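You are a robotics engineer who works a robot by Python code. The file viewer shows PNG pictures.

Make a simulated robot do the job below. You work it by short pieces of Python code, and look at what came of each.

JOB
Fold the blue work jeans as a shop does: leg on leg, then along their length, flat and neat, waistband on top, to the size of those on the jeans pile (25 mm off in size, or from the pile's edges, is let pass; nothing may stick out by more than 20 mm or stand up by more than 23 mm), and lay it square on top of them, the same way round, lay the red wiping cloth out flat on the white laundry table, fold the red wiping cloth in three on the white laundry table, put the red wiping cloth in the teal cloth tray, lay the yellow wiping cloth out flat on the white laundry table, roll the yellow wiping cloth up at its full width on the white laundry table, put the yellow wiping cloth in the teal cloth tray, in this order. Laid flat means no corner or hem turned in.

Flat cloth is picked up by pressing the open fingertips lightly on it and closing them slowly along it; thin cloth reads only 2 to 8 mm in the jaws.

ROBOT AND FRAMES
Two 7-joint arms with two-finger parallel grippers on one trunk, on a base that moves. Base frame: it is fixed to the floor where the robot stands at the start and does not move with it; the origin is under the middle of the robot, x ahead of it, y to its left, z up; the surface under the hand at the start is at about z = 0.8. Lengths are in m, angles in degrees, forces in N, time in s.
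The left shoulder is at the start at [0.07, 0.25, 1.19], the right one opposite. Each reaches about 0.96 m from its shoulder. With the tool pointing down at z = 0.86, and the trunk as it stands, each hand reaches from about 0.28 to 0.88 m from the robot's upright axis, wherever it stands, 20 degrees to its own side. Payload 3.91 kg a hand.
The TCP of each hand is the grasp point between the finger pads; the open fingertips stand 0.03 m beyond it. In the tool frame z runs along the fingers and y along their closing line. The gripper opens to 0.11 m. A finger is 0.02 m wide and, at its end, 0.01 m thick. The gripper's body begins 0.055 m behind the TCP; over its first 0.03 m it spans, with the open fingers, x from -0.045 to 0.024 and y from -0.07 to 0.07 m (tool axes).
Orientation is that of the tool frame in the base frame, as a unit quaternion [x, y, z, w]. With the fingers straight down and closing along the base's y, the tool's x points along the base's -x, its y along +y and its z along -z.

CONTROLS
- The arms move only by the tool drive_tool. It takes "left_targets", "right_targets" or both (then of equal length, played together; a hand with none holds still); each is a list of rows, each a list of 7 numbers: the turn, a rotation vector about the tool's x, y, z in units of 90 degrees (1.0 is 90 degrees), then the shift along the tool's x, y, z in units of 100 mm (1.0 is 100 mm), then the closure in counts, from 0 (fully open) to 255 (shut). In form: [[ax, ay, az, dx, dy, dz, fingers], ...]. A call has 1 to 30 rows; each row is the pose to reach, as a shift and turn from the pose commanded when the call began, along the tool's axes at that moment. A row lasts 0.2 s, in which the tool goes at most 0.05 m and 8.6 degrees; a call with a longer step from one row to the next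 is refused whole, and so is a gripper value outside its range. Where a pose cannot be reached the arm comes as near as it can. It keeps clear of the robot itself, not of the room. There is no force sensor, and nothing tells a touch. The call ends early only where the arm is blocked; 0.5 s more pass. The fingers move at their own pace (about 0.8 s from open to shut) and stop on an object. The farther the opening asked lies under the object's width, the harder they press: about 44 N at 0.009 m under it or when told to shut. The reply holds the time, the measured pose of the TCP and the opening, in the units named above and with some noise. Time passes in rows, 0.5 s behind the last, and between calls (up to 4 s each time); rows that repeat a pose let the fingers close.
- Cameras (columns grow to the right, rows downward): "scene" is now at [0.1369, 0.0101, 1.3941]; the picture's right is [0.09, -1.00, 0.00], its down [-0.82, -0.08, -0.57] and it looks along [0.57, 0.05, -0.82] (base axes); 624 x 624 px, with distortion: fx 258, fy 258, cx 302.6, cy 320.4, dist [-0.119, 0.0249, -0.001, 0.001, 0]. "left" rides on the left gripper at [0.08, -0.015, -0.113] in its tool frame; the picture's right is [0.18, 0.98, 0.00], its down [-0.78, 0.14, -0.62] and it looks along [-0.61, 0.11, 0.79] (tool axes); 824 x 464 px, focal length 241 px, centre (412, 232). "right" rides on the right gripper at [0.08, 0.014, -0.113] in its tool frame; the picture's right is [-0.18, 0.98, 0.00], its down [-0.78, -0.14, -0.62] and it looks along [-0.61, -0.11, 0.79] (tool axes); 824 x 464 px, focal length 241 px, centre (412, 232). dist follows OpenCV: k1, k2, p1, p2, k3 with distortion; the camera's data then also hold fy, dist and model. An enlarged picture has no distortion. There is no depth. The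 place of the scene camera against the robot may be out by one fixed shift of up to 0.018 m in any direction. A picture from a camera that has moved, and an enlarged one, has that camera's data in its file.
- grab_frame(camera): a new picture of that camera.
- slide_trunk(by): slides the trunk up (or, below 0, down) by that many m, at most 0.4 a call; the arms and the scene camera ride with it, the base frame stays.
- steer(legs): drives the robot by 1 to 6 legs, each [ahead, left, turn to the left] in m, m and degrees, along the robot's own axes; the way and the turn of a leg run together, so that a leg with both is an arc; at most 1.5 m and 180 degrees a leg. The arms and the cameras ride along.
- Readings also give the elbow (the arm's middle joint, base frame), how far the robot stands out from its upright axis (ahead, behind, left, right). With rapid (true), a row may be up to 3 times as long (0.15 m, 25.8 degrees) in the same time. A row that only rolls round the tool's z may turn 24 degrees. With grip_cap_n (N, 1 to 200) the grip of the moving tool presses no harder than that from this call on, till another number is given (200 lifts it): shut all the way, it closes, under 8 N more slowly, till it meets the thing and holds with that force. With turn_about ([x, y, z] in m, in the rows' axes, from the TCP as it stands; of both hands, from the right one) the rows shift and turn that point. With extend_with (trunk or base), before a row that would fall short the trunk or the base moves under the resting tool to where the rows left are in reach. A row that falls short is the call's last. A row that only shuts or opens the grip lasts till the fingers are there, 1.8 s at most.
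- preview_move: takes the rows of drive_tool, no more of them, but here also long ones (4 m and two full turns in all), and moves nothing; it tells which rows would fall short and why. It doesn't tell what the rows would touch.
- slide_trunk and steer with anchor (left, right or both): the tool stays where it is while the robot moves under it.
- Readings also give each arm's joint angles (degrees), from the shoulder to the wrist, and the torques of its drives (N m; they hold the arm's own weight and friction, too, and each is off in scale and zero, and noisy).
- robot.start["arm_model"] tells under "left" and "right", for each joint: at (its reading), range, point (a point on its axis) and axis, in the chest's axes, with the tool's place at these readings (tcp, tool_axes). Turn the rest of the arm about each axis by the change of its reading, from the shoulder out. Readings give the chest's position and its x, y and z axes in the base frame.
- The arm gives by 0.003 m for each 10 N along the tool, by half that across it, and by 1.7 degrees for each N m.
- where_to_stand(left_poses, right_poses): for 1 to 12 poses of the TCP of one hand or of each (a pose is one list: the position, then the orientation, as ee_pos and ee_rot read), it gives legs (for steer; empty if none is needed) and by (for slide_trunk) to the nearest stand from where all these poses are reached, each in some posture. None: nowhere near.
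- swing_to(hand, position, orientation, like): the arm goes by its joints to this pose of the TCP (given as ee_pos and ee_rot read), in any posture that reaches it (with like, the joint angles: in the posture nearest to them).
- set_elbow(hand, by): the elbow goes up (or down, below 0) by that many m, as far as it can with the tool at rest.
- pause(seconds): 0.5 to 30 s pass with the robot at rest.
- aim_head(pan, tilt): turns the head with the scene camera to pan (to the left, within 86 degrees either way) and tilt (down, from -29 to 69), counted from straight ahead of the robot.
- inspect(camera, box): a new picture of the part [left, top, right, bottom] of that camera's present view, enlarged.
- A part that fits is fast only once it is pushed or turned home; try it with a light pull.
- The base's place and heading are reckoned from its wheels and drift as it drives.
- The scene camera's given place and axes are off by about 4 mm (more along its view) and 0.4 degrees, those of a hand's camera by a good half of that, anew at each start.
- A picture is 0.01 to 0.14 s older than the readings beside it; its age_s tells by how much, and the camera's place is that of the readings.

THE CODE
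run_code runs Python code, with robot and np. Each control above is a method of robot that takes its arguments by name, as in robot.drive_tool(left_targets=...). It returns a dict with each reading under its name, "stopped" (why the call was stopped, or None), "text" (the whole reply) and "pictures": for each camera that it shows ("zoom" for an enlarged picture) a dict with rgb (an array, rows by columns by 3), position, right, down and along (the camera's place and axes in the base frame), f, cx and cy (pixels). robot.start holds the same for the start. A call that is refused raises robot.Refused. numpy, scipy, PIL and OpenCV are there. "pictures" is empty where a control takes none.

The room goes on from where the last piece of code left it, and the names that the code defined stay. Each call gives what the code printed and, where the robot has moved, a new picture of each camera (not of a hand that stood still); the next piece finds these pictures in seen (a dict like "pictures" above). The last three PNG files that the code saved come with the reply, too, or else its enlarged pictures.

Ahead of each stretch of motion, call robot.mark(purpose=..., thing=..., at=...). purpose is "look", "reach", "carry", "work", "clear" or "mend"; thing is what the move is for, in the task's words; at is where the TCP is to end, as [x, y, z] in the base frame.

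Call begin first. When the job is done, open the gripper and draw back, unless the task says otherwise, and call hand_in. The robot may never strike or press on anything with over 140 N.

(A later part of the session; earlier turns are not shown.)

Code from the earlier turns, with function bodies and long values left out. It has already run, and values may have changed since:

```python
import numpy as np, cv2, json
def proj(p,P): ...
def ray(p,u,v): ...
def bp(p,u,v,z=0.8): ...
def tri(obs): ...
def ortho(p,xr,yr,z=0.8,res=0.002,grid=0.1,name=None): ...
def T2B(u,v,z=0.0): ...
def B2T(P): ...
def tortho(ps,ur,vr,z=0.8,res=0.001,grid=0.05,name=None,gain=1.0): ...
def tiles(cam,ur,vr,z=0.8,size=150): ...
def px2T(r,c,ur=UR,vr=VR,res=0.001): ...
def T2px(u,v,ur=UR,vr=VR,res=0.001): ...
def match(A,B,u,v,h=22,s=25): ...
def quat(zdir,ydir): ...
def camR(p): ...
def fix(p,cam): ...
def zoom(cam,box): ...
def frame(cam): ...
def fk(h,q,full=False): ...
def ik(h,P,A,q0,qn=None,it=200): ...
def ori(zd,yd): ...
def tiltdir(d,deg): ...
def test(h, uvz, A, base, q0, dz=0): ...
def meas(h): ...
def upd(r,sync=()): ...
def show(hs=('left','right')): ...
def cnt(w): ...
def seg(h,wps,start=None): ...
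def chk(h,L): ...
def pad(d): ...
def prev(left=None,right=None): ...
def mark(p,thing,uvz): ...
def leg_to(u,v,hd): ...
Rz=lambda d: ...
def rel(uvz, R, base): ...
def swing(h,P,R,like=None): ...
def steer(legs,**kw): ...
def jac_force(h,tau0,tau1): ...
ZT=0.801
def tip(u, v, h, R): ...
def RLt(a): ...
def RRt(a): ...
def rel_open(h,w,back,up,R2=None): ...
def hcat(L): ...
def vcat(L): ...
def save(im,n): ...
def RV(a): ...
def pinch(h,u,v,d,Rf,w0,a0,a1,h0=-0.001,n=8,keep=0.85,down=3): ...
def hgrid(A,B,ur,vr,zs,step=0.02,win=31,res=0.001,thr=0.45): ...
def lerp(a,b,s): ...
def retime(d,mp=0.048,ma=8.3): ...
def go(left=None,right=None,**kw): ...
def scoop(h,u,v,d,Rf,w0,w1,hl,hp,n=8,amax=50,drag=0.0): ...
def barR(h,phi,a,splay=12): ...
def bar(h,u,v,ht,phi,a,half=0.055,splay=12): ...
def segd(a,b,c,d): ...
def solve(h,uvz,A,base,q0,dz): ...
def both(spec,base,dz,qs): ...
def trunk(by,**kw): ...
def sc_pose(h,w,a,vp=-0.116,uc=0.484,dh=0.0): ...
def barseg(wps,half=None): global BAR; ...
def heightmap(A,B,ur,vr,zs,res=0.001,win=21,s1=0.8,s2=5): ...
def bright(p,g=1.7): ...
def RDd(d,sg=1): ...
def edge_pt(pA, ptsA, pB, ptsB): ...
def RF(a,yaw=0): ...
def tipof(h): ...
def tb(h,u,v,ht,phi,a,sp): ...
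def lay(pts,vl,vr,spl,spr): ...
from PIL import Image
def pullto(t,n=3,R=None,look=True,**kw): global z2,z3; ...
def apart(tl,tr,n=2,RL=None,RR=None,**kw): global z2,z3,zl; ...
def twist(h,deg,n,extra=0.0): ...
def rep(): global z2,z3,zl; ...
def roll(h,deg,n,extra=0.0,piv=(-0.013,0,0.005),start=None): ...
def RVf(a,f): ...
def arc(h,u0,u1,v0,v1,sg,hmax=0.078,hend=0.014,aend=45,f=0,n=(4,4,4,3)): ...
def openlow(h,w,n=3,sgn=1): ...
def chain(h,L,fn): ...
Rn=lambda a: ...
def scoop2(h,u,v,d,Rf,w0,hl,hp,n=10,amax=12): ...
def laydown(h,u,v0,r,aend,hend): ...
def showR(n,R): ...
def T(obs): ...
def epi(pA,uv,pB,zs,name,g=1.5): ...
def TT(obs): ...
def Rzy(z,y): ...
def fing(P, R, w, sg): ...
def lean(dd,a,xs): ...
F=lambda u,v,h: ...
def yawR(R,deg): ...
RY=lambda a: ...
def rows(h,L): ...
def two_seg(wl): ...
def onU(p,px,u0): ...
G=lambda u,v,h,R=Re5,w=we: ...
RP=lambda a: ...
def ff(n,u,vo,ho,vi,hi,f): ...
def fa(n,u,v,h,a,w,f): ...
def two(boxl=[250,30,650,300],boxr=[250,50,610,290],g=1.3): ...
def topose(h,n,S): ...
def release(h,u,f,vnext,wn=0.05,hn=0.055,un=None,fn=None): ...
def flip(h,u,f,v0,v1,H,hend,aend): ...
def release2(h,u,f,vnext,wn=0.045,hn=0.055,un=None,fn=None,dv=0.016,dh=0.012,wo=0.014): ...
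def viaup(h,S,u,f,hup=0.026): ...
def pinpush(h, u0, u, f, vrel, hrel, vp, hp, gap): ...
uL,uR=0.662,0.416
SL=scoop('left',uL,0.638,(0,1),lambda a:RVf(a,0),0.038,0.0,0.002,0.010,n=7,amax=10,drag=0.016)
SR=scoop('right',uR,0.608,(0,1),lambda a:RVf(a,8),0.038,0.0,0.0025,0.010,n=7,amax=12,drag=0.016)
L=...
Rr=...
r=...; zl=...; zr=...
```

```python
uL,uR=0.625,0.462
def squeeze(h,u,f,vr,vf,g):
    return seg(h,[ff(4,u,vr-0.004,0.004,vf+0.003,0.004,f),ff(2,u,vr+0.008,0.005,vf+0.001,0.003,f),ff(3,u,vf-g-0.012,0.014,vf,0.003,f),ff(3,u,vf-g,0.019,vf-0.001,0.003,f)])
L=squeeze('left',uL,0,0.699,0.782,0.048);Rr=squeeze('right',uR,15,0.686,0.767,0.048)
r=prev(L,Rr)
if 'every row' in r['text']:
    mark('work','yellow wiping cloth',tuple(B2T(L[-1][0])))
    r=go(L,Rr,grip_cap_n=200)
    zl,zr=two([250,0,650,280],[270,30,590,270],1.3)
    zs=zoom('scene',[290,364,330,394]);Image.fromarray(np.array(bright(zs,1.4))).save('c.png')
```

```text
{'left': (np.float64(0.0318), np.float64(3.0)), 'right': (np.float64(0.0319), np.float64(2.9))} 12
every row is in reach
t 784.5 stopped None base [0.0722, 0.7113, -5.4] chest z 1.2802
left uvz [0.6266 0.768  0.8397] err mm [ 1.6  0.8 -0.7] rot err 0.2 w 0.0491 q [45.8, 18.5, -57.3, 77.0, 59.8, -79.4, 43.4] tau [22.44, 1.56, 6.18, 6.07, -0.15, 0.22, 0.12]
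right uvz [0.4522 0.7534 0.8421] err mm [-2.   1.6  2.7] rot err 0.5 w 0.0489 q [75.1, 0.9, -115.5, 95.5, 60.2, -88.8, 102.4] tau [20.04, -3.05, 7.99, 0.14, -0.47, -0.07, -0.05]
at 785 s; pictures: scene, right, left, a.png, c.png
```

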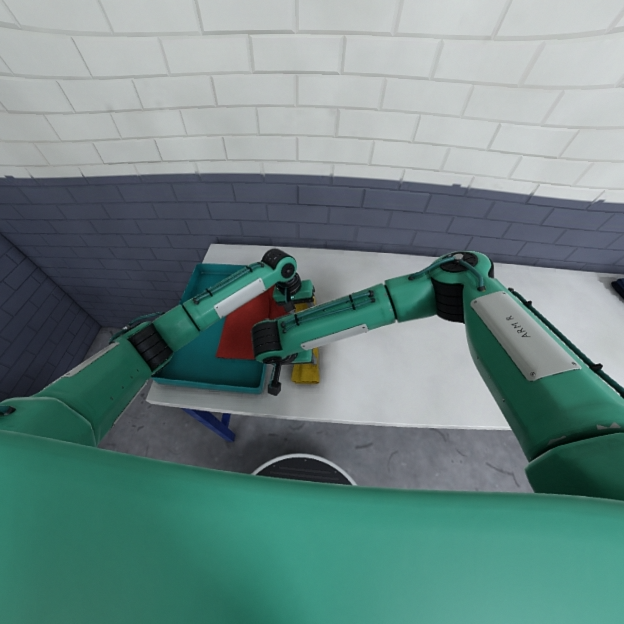

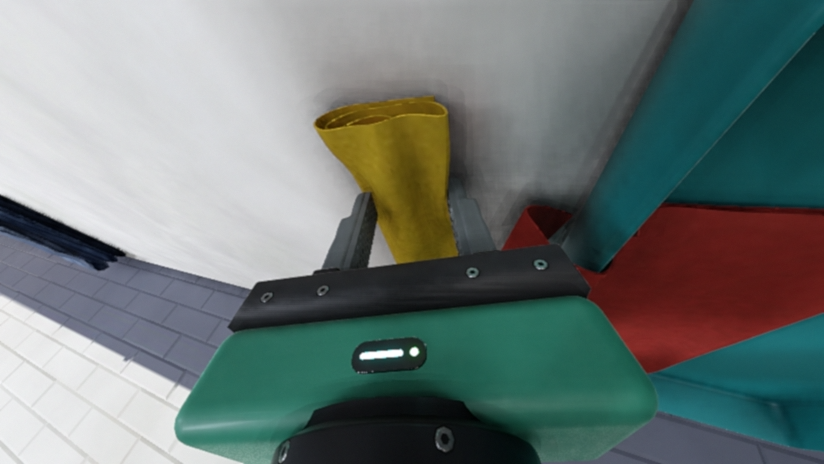

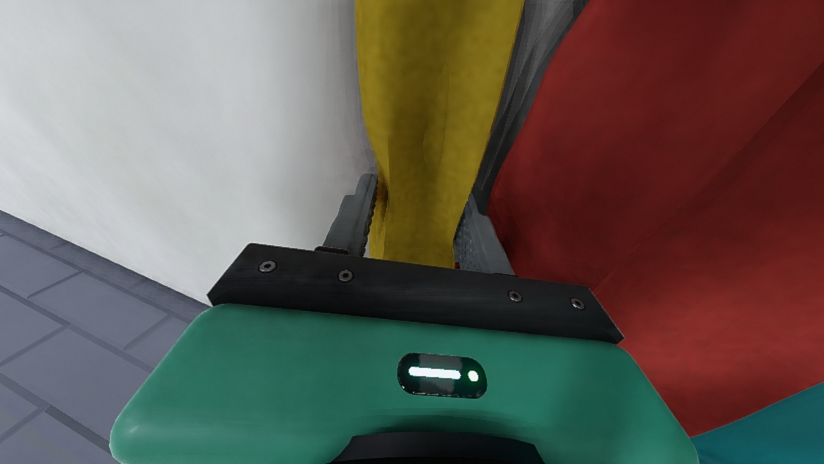

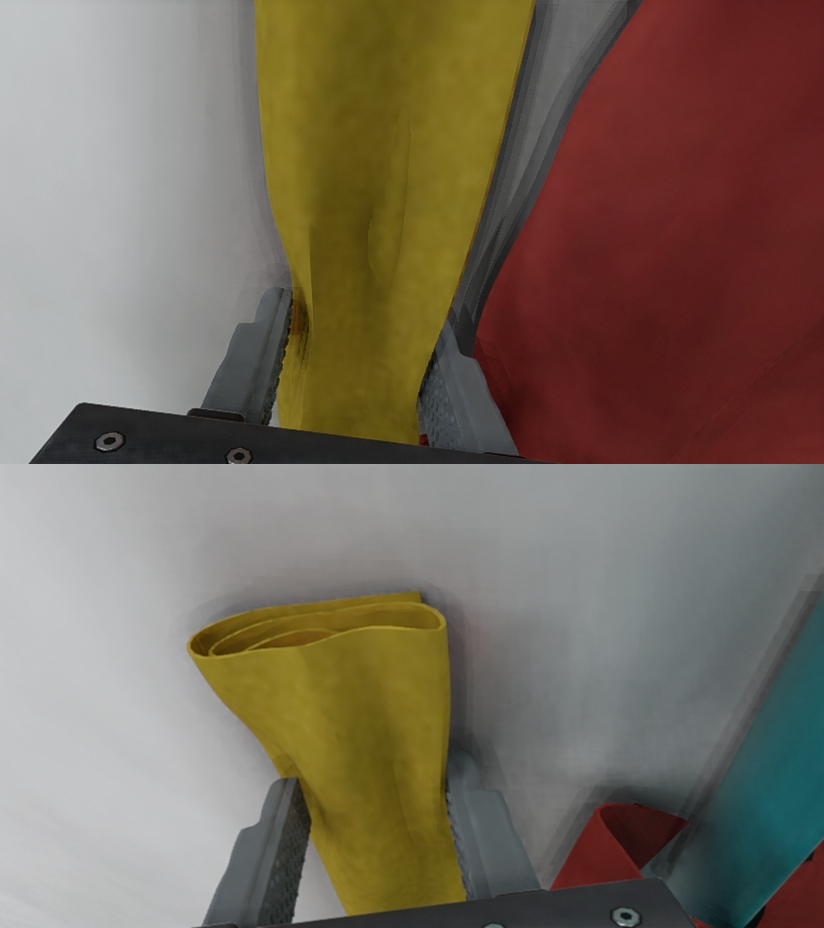

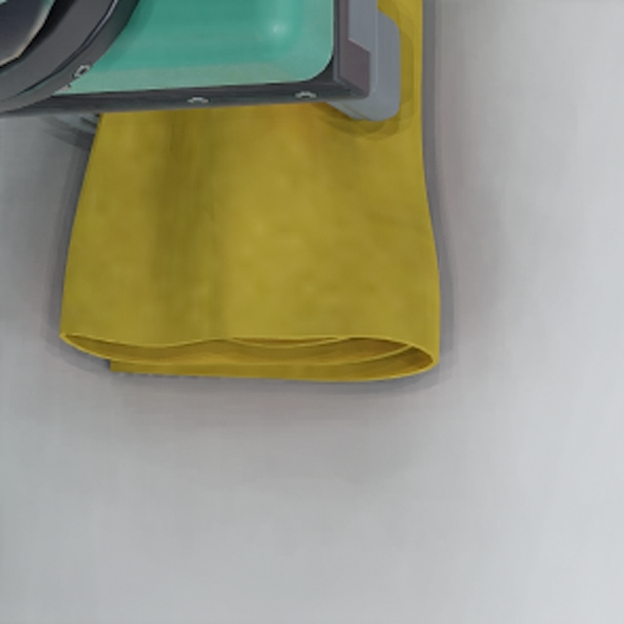

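```python
L=seg('left',[fa(2,uL,0.755,0.016,-14,0.068,0),fa(2,0.632,0.755,0.052,-8,0.062,0),fa(3,0.672,0.757,0.056,-4,0.036,0)])
Rr=seg('right',[fa(2,uR,0.740,0.016,-14,0.068,15),fa(2,0.455,0.740,0.052,-8,0.062,13),fa(3,0.416,0.742,0.056,-2,0.036,8)])
r=prev(L,Rr)
if 'every row' in r['text']:
    mark('mend','yellow wiping cloth',tip(0.672,0.757,0.056,RVf(-4,0)))
    r=go(L,Rr)
    zl,zr=two([270,0,650,260],[310,100,550,250],1.3)
    ps=tiles('scene',(0.33,0.75),(0.6,0.95))
    tortho(ps,(0.33,0.75),(0.6,1.0),0.81,0.0006,0.05,'c.png');
```

```text
{'left': (np.float64(0.0191), np.float64(3.0)), 'right': (np.float64(0.019), np.float64(3.2))} 7
every row is in reach
t 786.5 stopped None base [0.0722, 0.7113, -5.4] chest z 1.28
left uvz [0.6728 0.7606 0.8844] err mm [ 0.8  1.5 -2.5] rot err 0.5 w 0.036 q [56.5, 11.5, -62.6, 67.4, 55.3, -89.8, 46.1] tau [25.86, -0.53, 6.85, 5.49, -0.24, 0.21, 0.1]
right uvz [0.4116 0.744  0.8861] err mm [-0.2  0.9 -0.6] rot err 0.2 w 0.0358 q [75.6, 12.3, -108.5, 111.3, 60.7, -80.1, 106.3] tau [19.97, -0.33, 8.72, 0.88, -0.23, -0.41, -0.22]
at 787 s; pictures: scene, right, left, a.png, c.png
```

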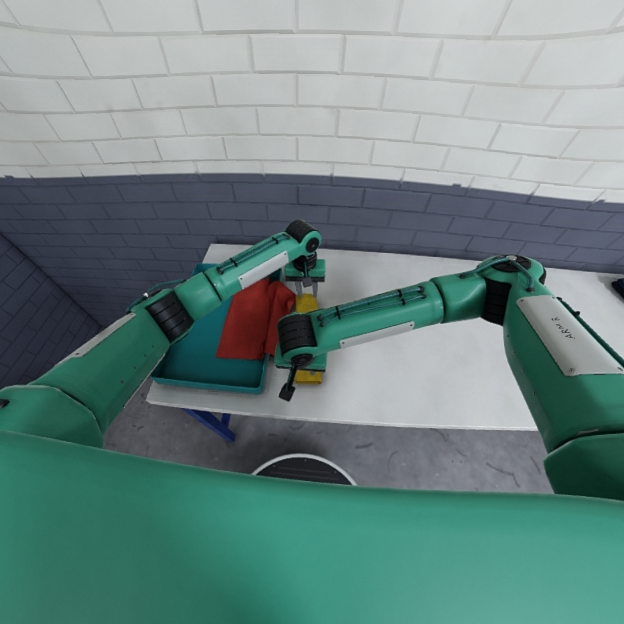

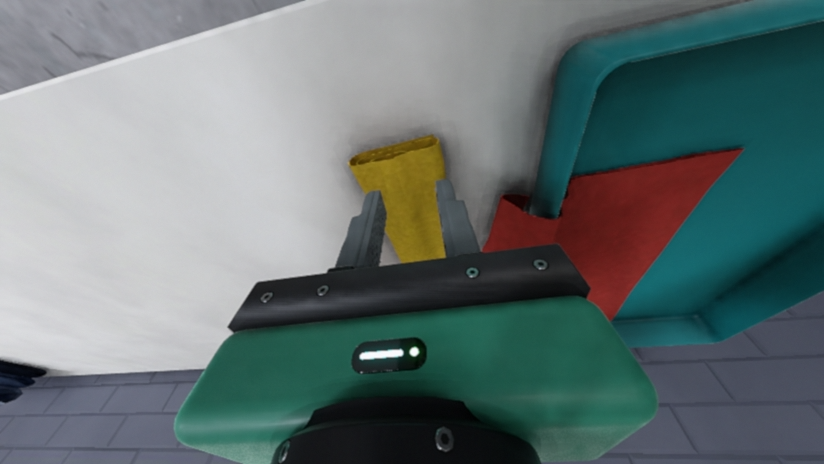

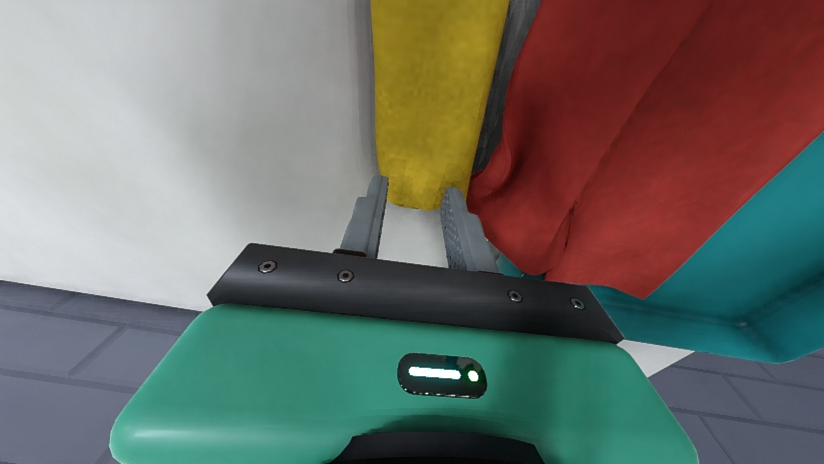

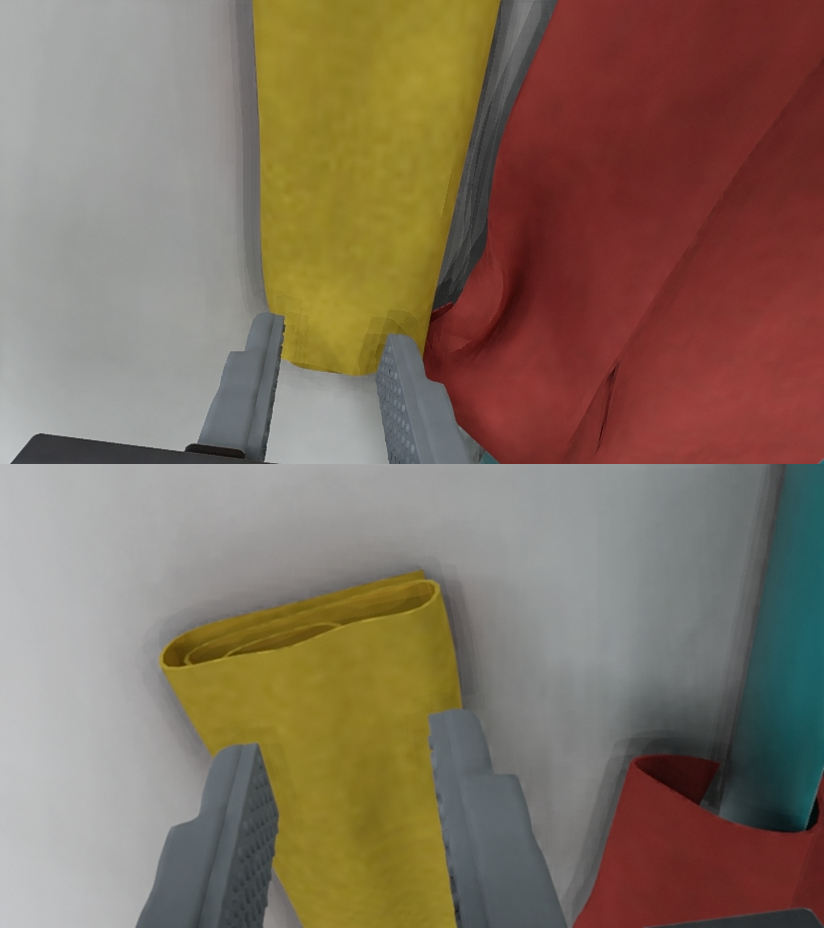

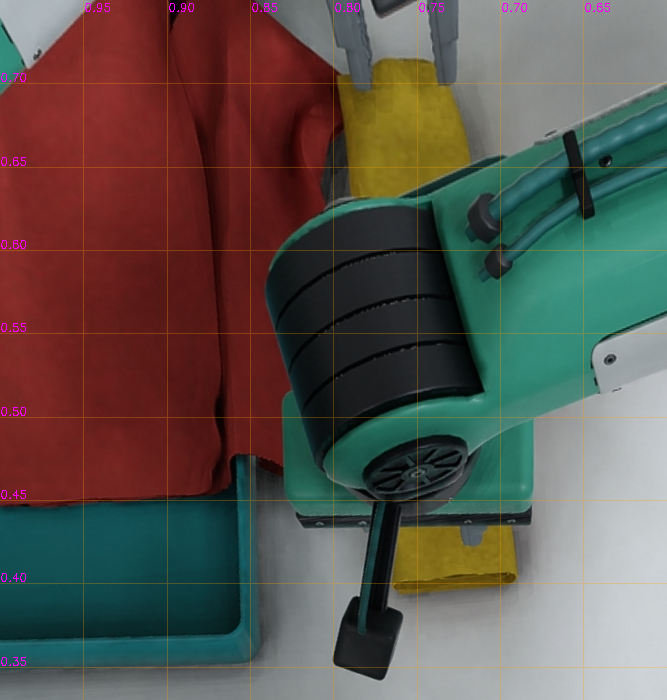

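```python
print('L',[np.round(B2T(bp(zl,x,y,ZT+0.016)),3) for x,y in[(264,280),(432,310),(445,250)]])
print('R',[np.round(B2T(bp(zr,x,y-464,ZT+0.014)),3) for x,y in[(163,660),(439,587),(458,690)]])
uL,uR=0.668,0.418
SR=scoop('right',uR,0.769,(0,-1),lambda a:RVf(-a,8),0.030,0.0,0.002,0.009,n=7,amax=14,drag=0.010)
Rr=topose('right',4,SR[0])+SR[1:]+[SR[-1]]
L=seg('left',[ff(4,uL,0.753,0.016,0.787,0.014,0),fa(7,uL,0.771,0.014,-4,0.0,0),(1,None,None,0.0)])
r=prev(L,Rr)
if 'every row' in r['text']:
    mark('mend','yellow wiping cloth',tip(uL,0.771,0.014,RVf(-4,0)))
    r=go(L,Rr)
    zl,zr=two([290,40,610,260],[290,100,530,250],1.3)
    print(tipof('left'),tipof('right'))
```

```text
L [array([0.667, 0.726, 0.817]), array([0.665, 0.8  , 0.817]), array([0.639, 0.797, 0.817])]
R [array([0.406, 0.692, 0.815]), array([0.399, 0.764, 0.815]), array([0.428, 0.767, 0.815])]
{'left': (np.float64(0.0149), np.float64(0.2)), 'right': (np.float64(0.0136), np.float64(2.9))} 12
every row is in reach
t 789.1 stopped None base [0.0722, 0.7113, -5.4] chest z 1.2801
left uvz [0.6689 0.7723 0.8448] err mm [ 0.9 -0.8 -0.1] rot err 0.4 w 0.0074 q [53.8, 12.0, -63.1, 65.1, 53.8, -86.1, 43.9] tau [23.77, 0.72, 5.86, 4.58, -0.39, 0.18, 0.07]
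right uvz [0.4144 0.7593 0.834 ] err mm [0.6 2.3 2.2] rot err 0.2 w 0.0025 q [72.3, 3.2, -113.3, 99.0, 62.7, -85.5, 104.2] tau [18.67, -1.12, 6.3, 1.1, 0.05, -0.44, -0.23]
[0.668 0.771 0.815] [0.418     0.7498281 0.803    ]
at 789 s; pictures: scene, right, left, a.png
```

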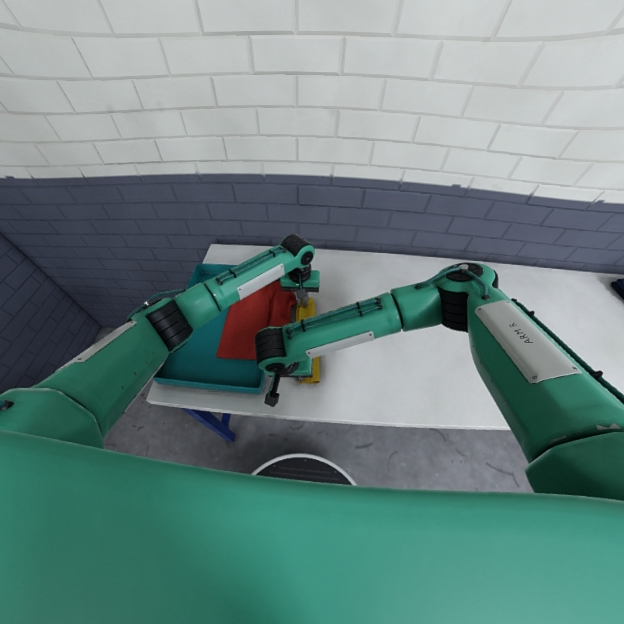

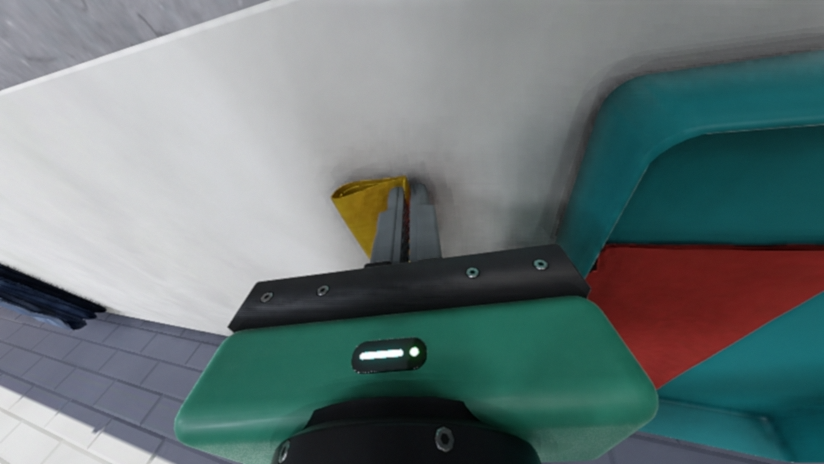

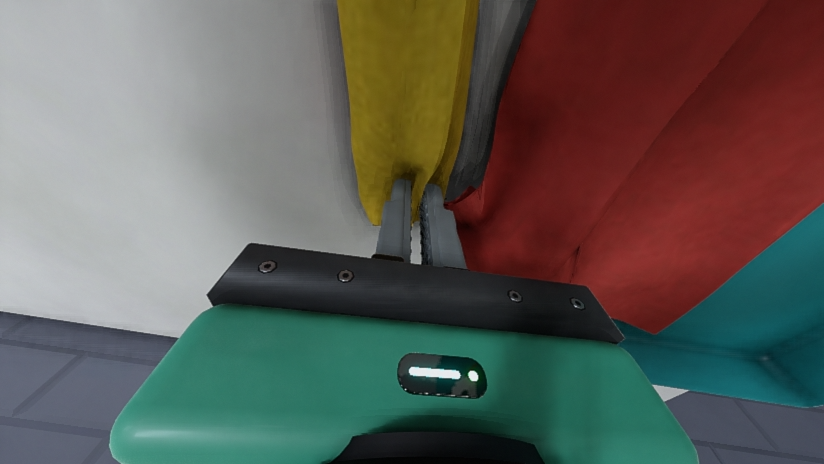

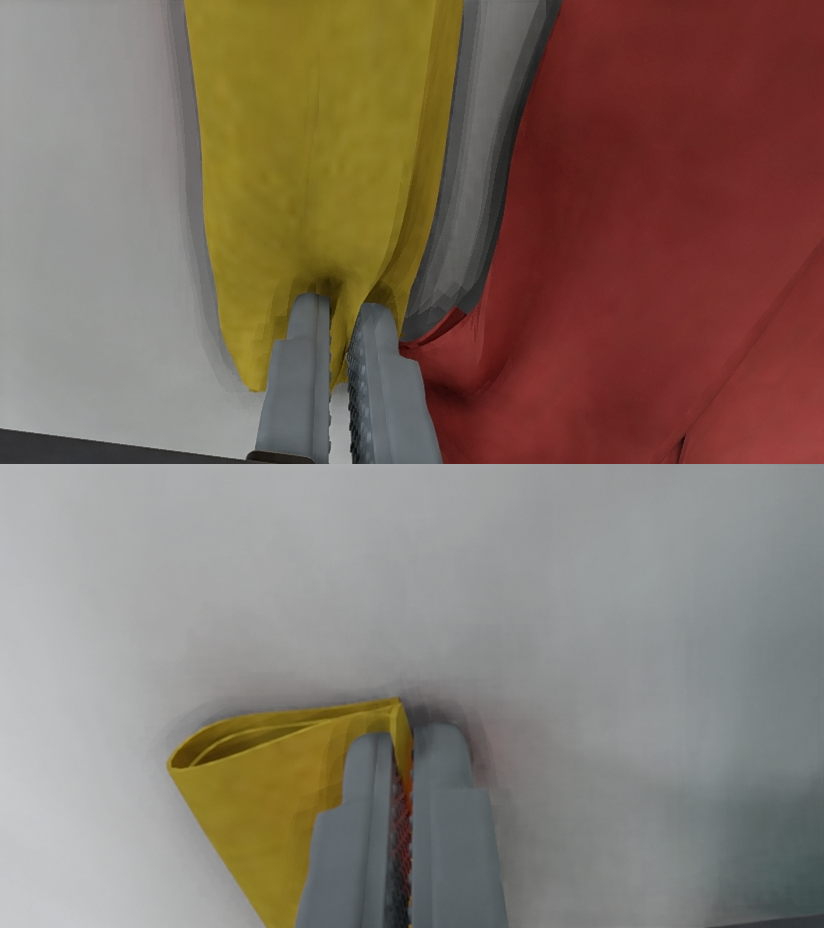

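```python
L=seg('left',[fa(3,uL,0.768,0.030,-4,0.0,0),fa(3,uL,0.752,0.041,-3,0.0,0)])
Rr=seg('right',[fa(3,uR,0.746,0.026,-10,0.0,8),fa(3,uR,0.722,0.040,-3,0.0,8)])
r=prev(L,Rr)
if 'every row' in r['text']:
    mark('mend','yellow wiping cloth',tip(uL,0.752,0.041,RVf(-3,0)))
    r=go(L,Rr)
    zl,zr=two([270,30,630,280],[290,100,530,250],1.3)
    ps=tiles('scene',(0.33,0.75),(0.6,0.95))
    tortho(ps,(0.33,0.75),(0.6,1.0),0.81,0.0006,0.05,'c.png');
```

```text
{'left': (np.float64(0.008), np.float64(0.3)), 'right': (np.float64(0.0127), np.float64(2.3))} 6
every row is in reach
t 791.4 stopped None base [0.0722, 0.7113, -5.4] chest z 1.2818
left uvz [0.6676 0.7527 0.8709] err mm [-0.4 -0.9 -1.1] rot err 0.2 w 0.0069 q [55.6, 10.1, -63.1, 65.9, 53.4, -89.5, 46.4] tau [26.15, -0.48, 6.86, 5.46, -0.21, 0.1, 0.01]
right uvz [0.4148 0.7255 0.8721] err mm [1.  2.  1.4] rot err 0.2 w 0.0025 q [75.0, 14.2, -110.4, 111.4, 59.4, -78.8, 105.3] tau [20.51, -1.22, 8.18, 1.36, -0.21, -0.33, -0.24]
at 791 s; pictures: scene, right, left, a.png, c.png
```

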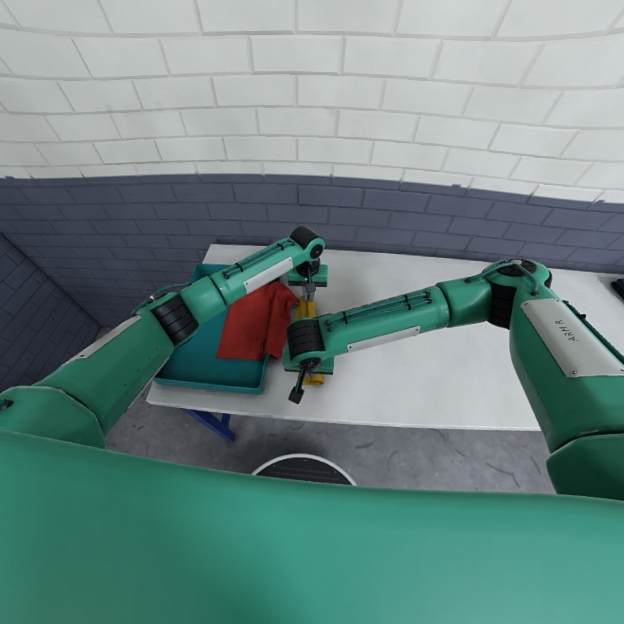

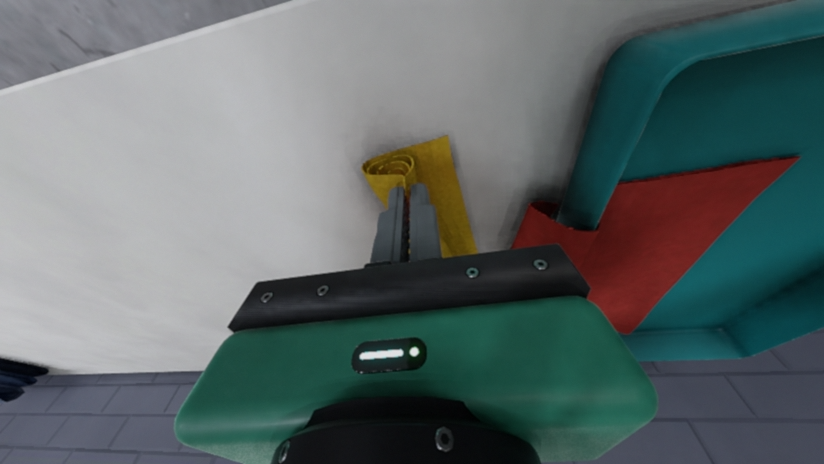

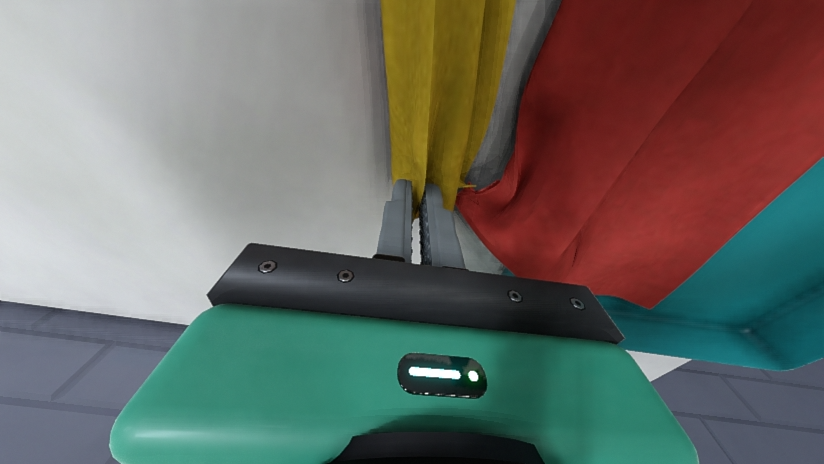

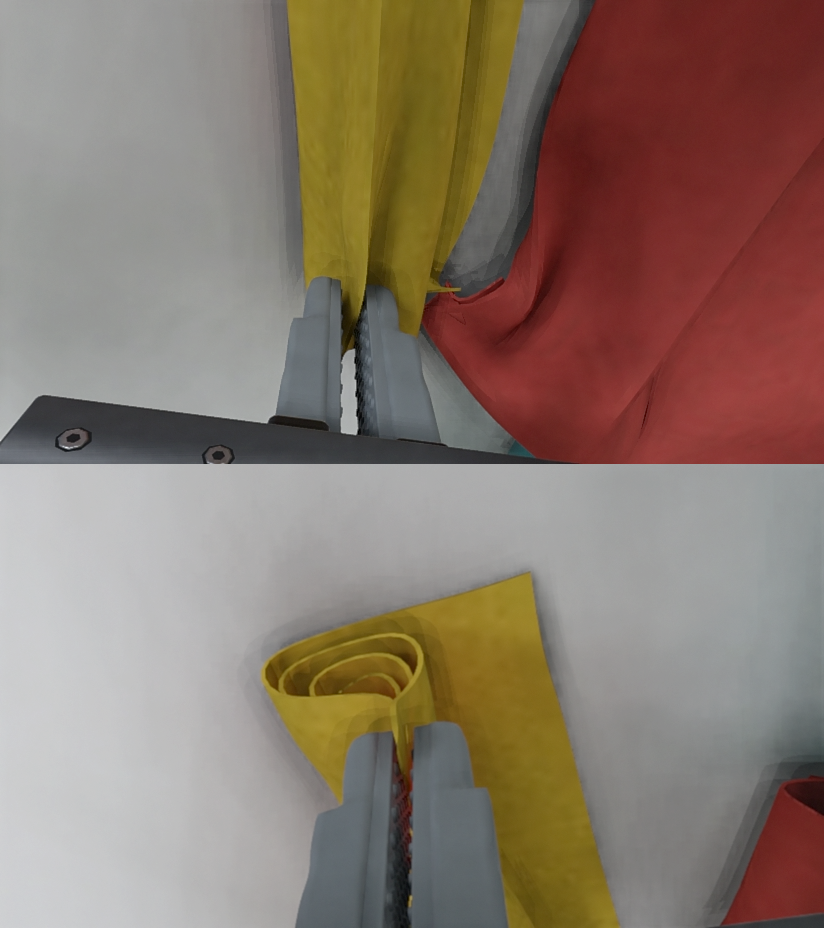

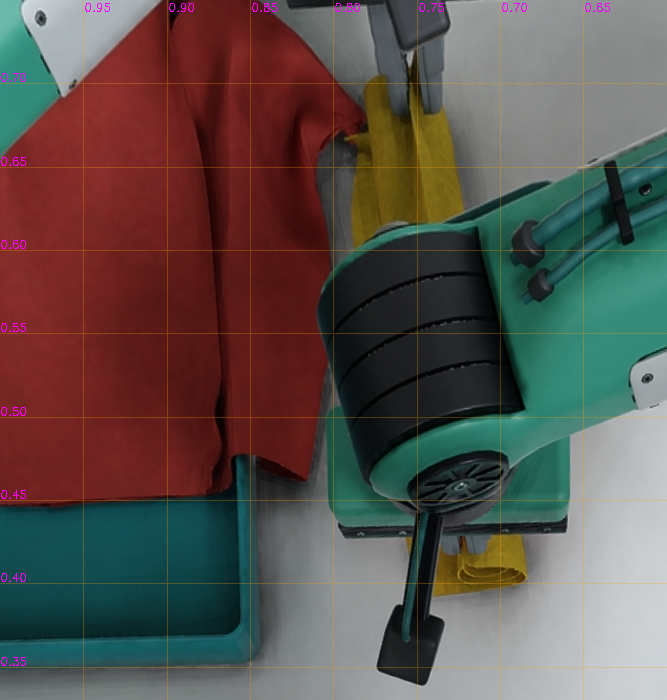

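```python
L=seg('left',[fa(4,uL,0.716,0.030,2,0.0,0),fa(2,uL,0.714,0.031,2,0.02,0),fa(2,uL,0.716,0.056,0,0.03,0),fa(3,uL,0.748,0.056,-4,0.038,0)])
Rr=seg('right',[fa(4,uR,0.682,0.029,8,0.0,8),fa(2,uR,0.680,0.030,8,0.02,8),fa(2,uR,0.680,0.056,4,0.03,8),fa(3,uR,0.707,0.056,-4,0.038,8)])
r=prev(L,Rr)
if 'every row' in r['text']:
    mark('mend','yellow wiping cloth',tip(uL,0.748,0.056,RVf(-4,0)))
    r=go(L,Rr)
    zl,zr=two([270,0,650,260],[290,100,530,250],1.3)
    ps=tiles('scene',(0.33,0.75),(0.6,0.95))
    tortho(ps,(0.33,0.75),(0.6,1.0),0.81,0.0006,0.05,'c.png');
```

```text
{'left': (np.float64(0.0159), np.float64(1.3)), 'right': (np.float64(0.0178), np.float64(2.8))} 11
every row is in reach
t 794.3 stopped None base [0.0722, 0.7113, -5.4] chest z 1.282
left uvz [0.6692 0.7501 0.8853] err mm [ 1.2  0.  -1.6] rot err 0.5 w 0.0378 q [56.3, 10.7, -62.7, 67.4, 54.9, -90.2, 46.7] tau [26.72, -1.0, 7.17, 5.21, -0.07, 0.23, 0.01]
right uvz [0.4147 0.71   0.8874] err mm [0.9 0.9 0.8] rot err 0.1 w 0.0378 q [77.0, 15.9, -110.4, 113.8, 61.1, -80.0, 105.2] tau [20.68, 0.27, 7.93, 1.25, -0.24, -0.23, -0.17]
at 794 s; pictures: scene, right, left, a.png, c.png
```

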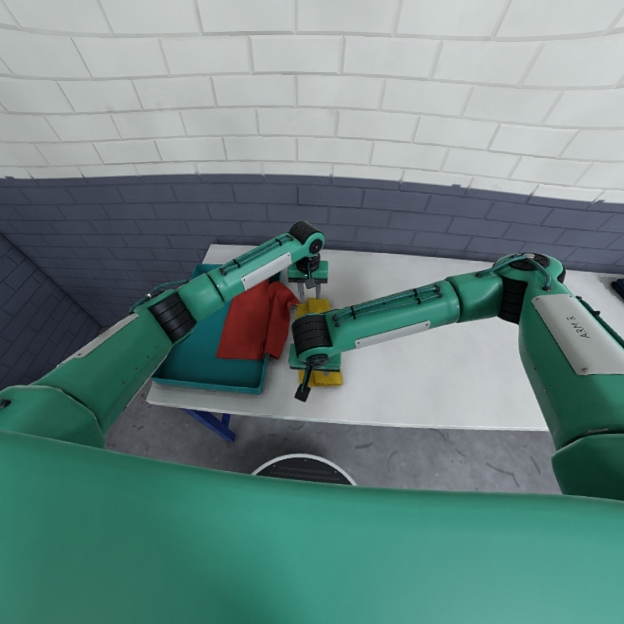

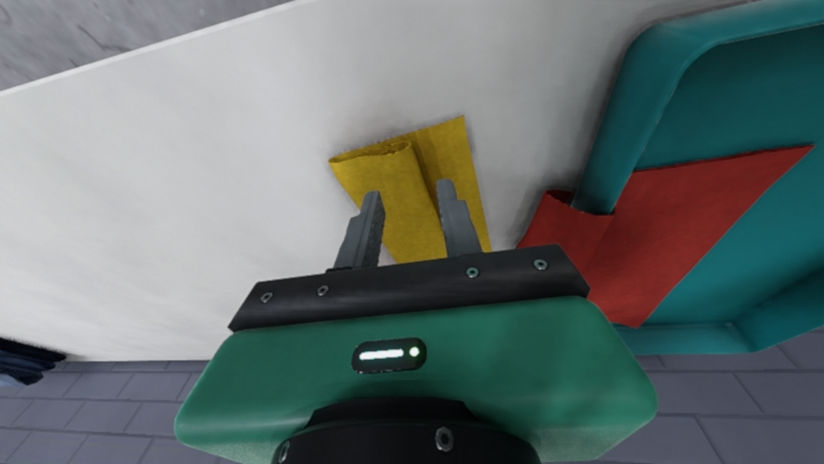

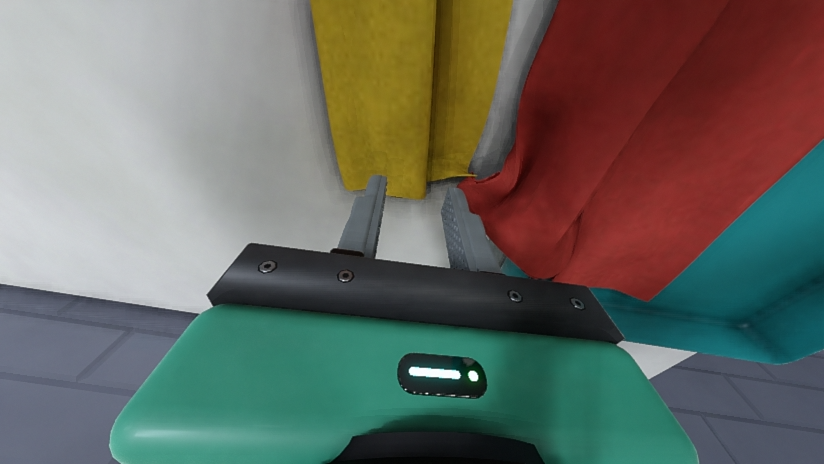

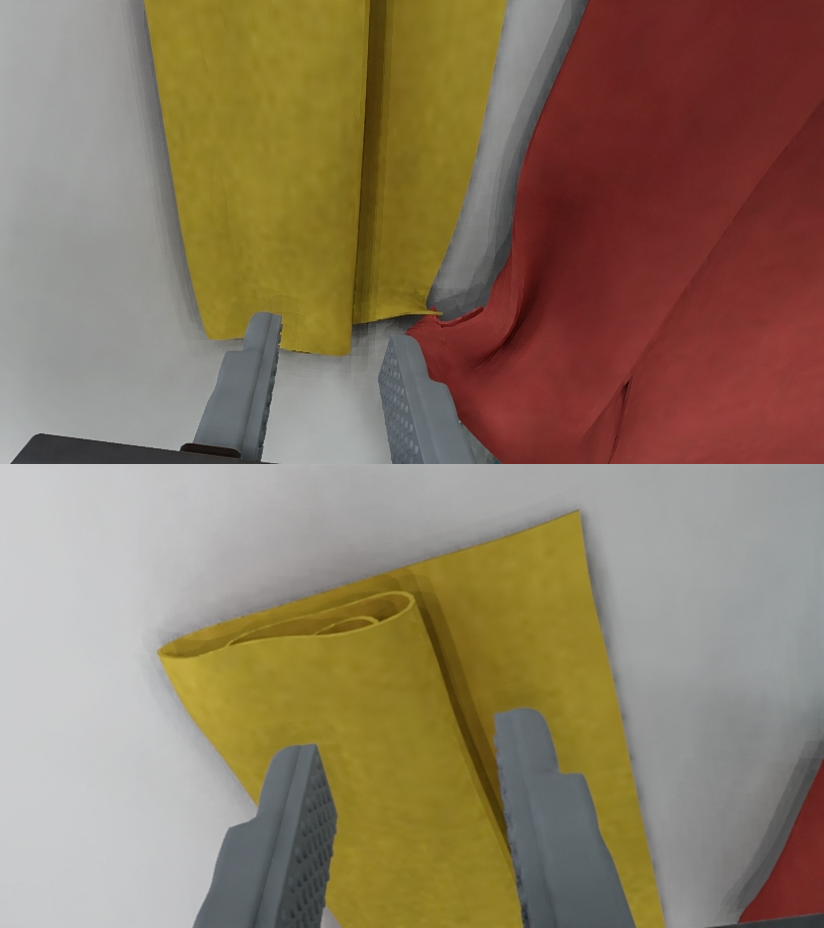

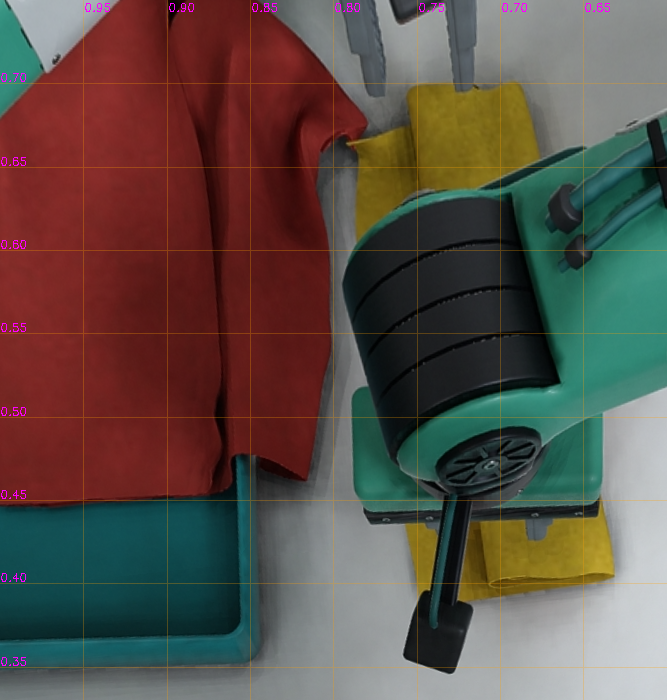

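```python
fL=[B2T(bp(zl,x,y,ZT+0.02)) for x,y in[(350,352),(354,290)]];print('L front',np.round(fL,3),'rear',[np.round(B2T(bp(zl,x,y,ZT+0.01)),3) for x,y in[(207,337),(195,290)]])
print('R front',[np.round(B2T(bp(zr,x,y-464,ZT+0.018)),3) for x,y in[(414,600),(442,685)]],'rear',[np.round(B2T(bp(zr,x,y-464,ZT+0.008)),3) for x,y in[(158,652),(200,730)]])
uL,uR=0.663,0.420
SL=scoop('left',uL,0.764,(0,-1),lambda a:RVf(-a,0),0.038,0.0,0.004,0.009,n=8,amax=12,drag=0.003)
SR=scoop('right',uR,0.716,(0,-1),lambda a:RVf(-a,8),0.038,0.0,0.0045,0.009,n=8,amax=12,drag=0.003)
L=topose('left',4,SL[0])+SL[1:]+[SL[-1]]*2;Rr=topose('right',4,SR[0])+SR[1:]+[SR[-1]]*2
r=prev(L,Rr)
if 'every row' in r['text']:
    mark('mend','yellow wiping cloth',tuple(B2T(SL[-1][0])))
    r=go(L,Rr,grip_cap_n=30)
    zl,zr=two([270,30,630,280],[290,100,530,250],1.3)
    print(tipof('left'),tipof('right'))
```

```text
L front [[0.687 0.762 0.821]
 [0.657 0.758 0.821]] rear [array([0.699, 0.692, 0.811]), array([0.676, 0.686, 0.811])]
R front [array([0.4  , 0.707, 0.819]), array([0.424, 0.71 , 0.819])] rear [array([0.408, 0.634, 0.809]), array([0.434, 0.635, 0.809])]
{'left': (np.float64(0.0125), np.float64(1.9)), 'right': (np.float64(0.0125), np.float64(1.8))} 14
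every row is in reach
t 797.4 stopped None base [0.0722, 0.7113, -5.4] chest z 1.2787
left uvz [0.6639 0.7358 0.8333] err mm [ 0.9  0.2 -1. ] rot err 0.3 w 0.0025 q [51.3, 9.8, -60.4, 63.8, 55.8, -81.0, 42.3] tau [23.76, -1.39, 5.41, 5.46, -0.12, 0.27, 0.09]
right uvz [0.4158 0.6895 0.8357] err mm [-0.1  2.1  1.1] rot err 0.2 w 0.0123 q [74.0, 13.4, -115.4, 108.1, 59.1, -82.4, 104.2] tau [20.14, 0.46, 7.11, 1.12, -0.21, -0.52, -0.12]
[0.663      0.72933038 0.805     ] [0.42       0.68126739 0.8055    ]
at 797 s; pictures: scene, right, left, a.png
```

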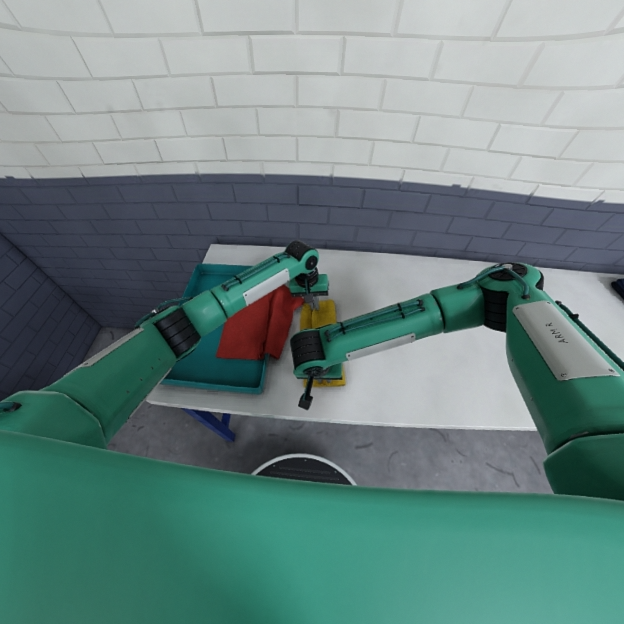

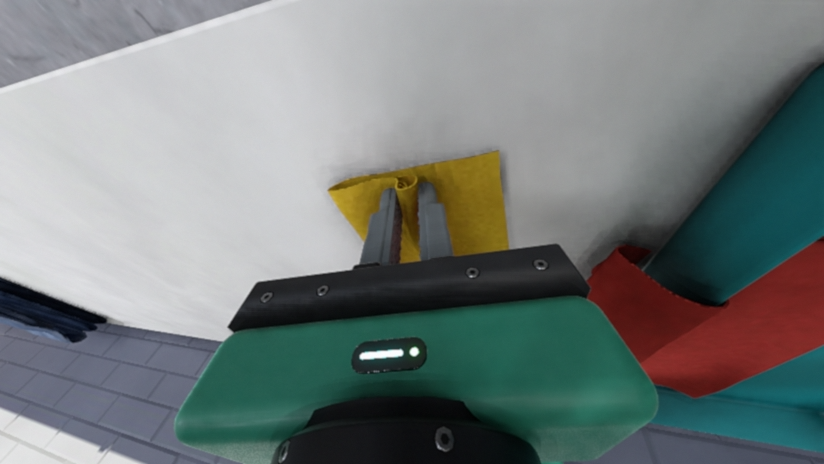

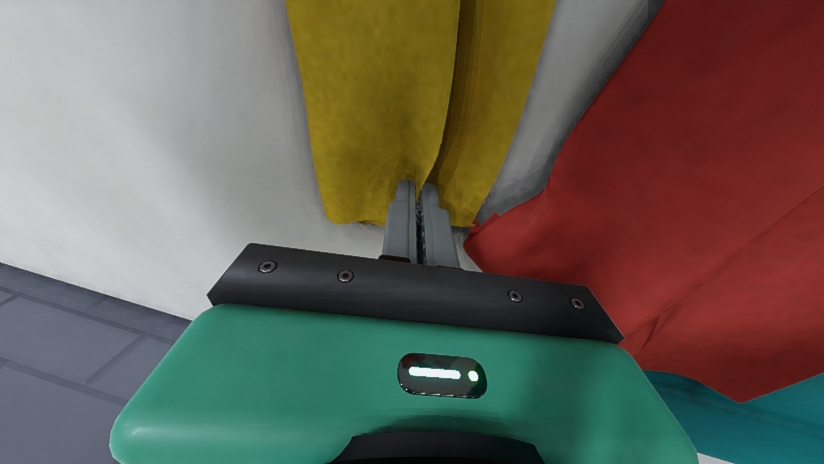

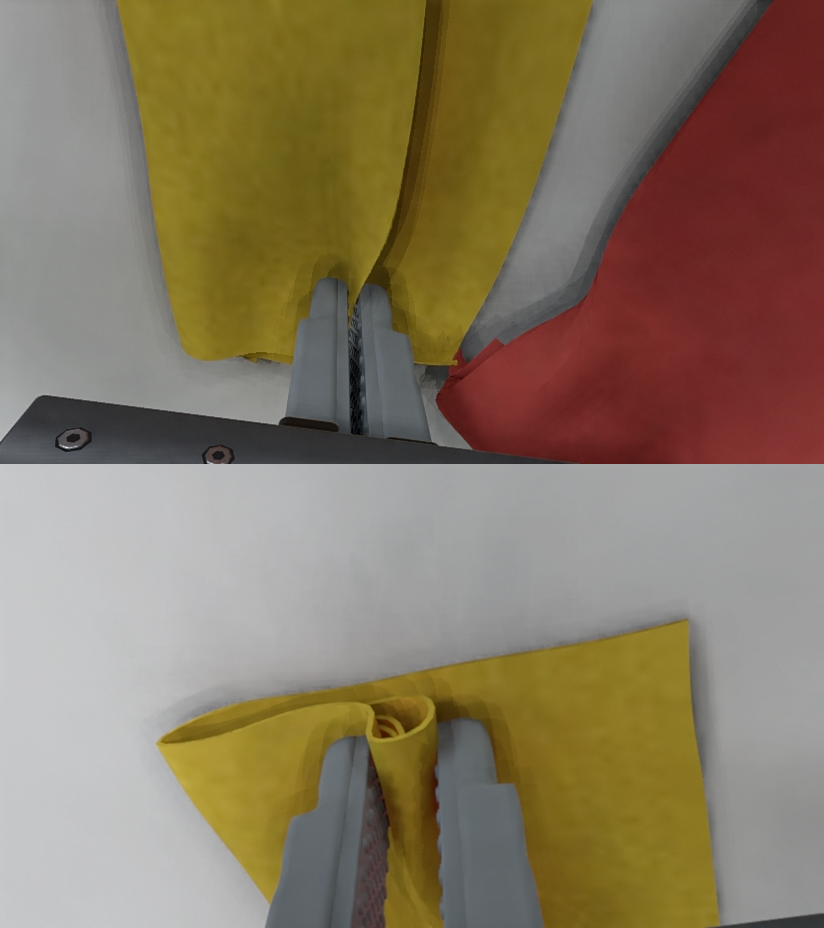

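```python
L=seg('left',[fa(3,uL,0.727,0.027,-4,0.0,0),fa(4,uL,0.694,0.031,9,0.0,0),fa(2,uL,0.688,0.032,9,0.02,0),fa(2,uL,0.682,0.062,6,0.03,0),fa(3,uL,0.708,0.06,-4,0.04,0)])
r=prev(L,None)
if 'every row' in r['text']:
    mark('mend','yellow wiping cloth',tip(uL,0.708,0.06,RVf(-4,0)))
    r=go(L,None)
    zl,zr=two([270,0,650,260],[290,100,530,250],1.3)
    ps=tiles('scene',(0.33,0.75),(0.6,0.95))
    tortho(ps,(0.33,0.75),(0.6,1.0),0.81,0.0006,0.05,'c.png');
```

```text
{'left': (np.float64(0.0161), np.float64(3.3))} 14
every row is in reach
t 800.7 stopped None base [0.0722, 0.7113, -5.4] chest z 1.2806
left uvz [0.6626 0.7105 0.889 ] err mm [-0.4  0.4 -1.9] rot err 0.3 w 0.0398 q [57.2, 6.5, -64.0, 65.5, 54.0, -90.1, 49.3] tau [26.52, -2.9, 6.82, 5.29, -0.1, 0.1, 0.04]
at 801 s; pictures: scene, left, a.png, c.png
```

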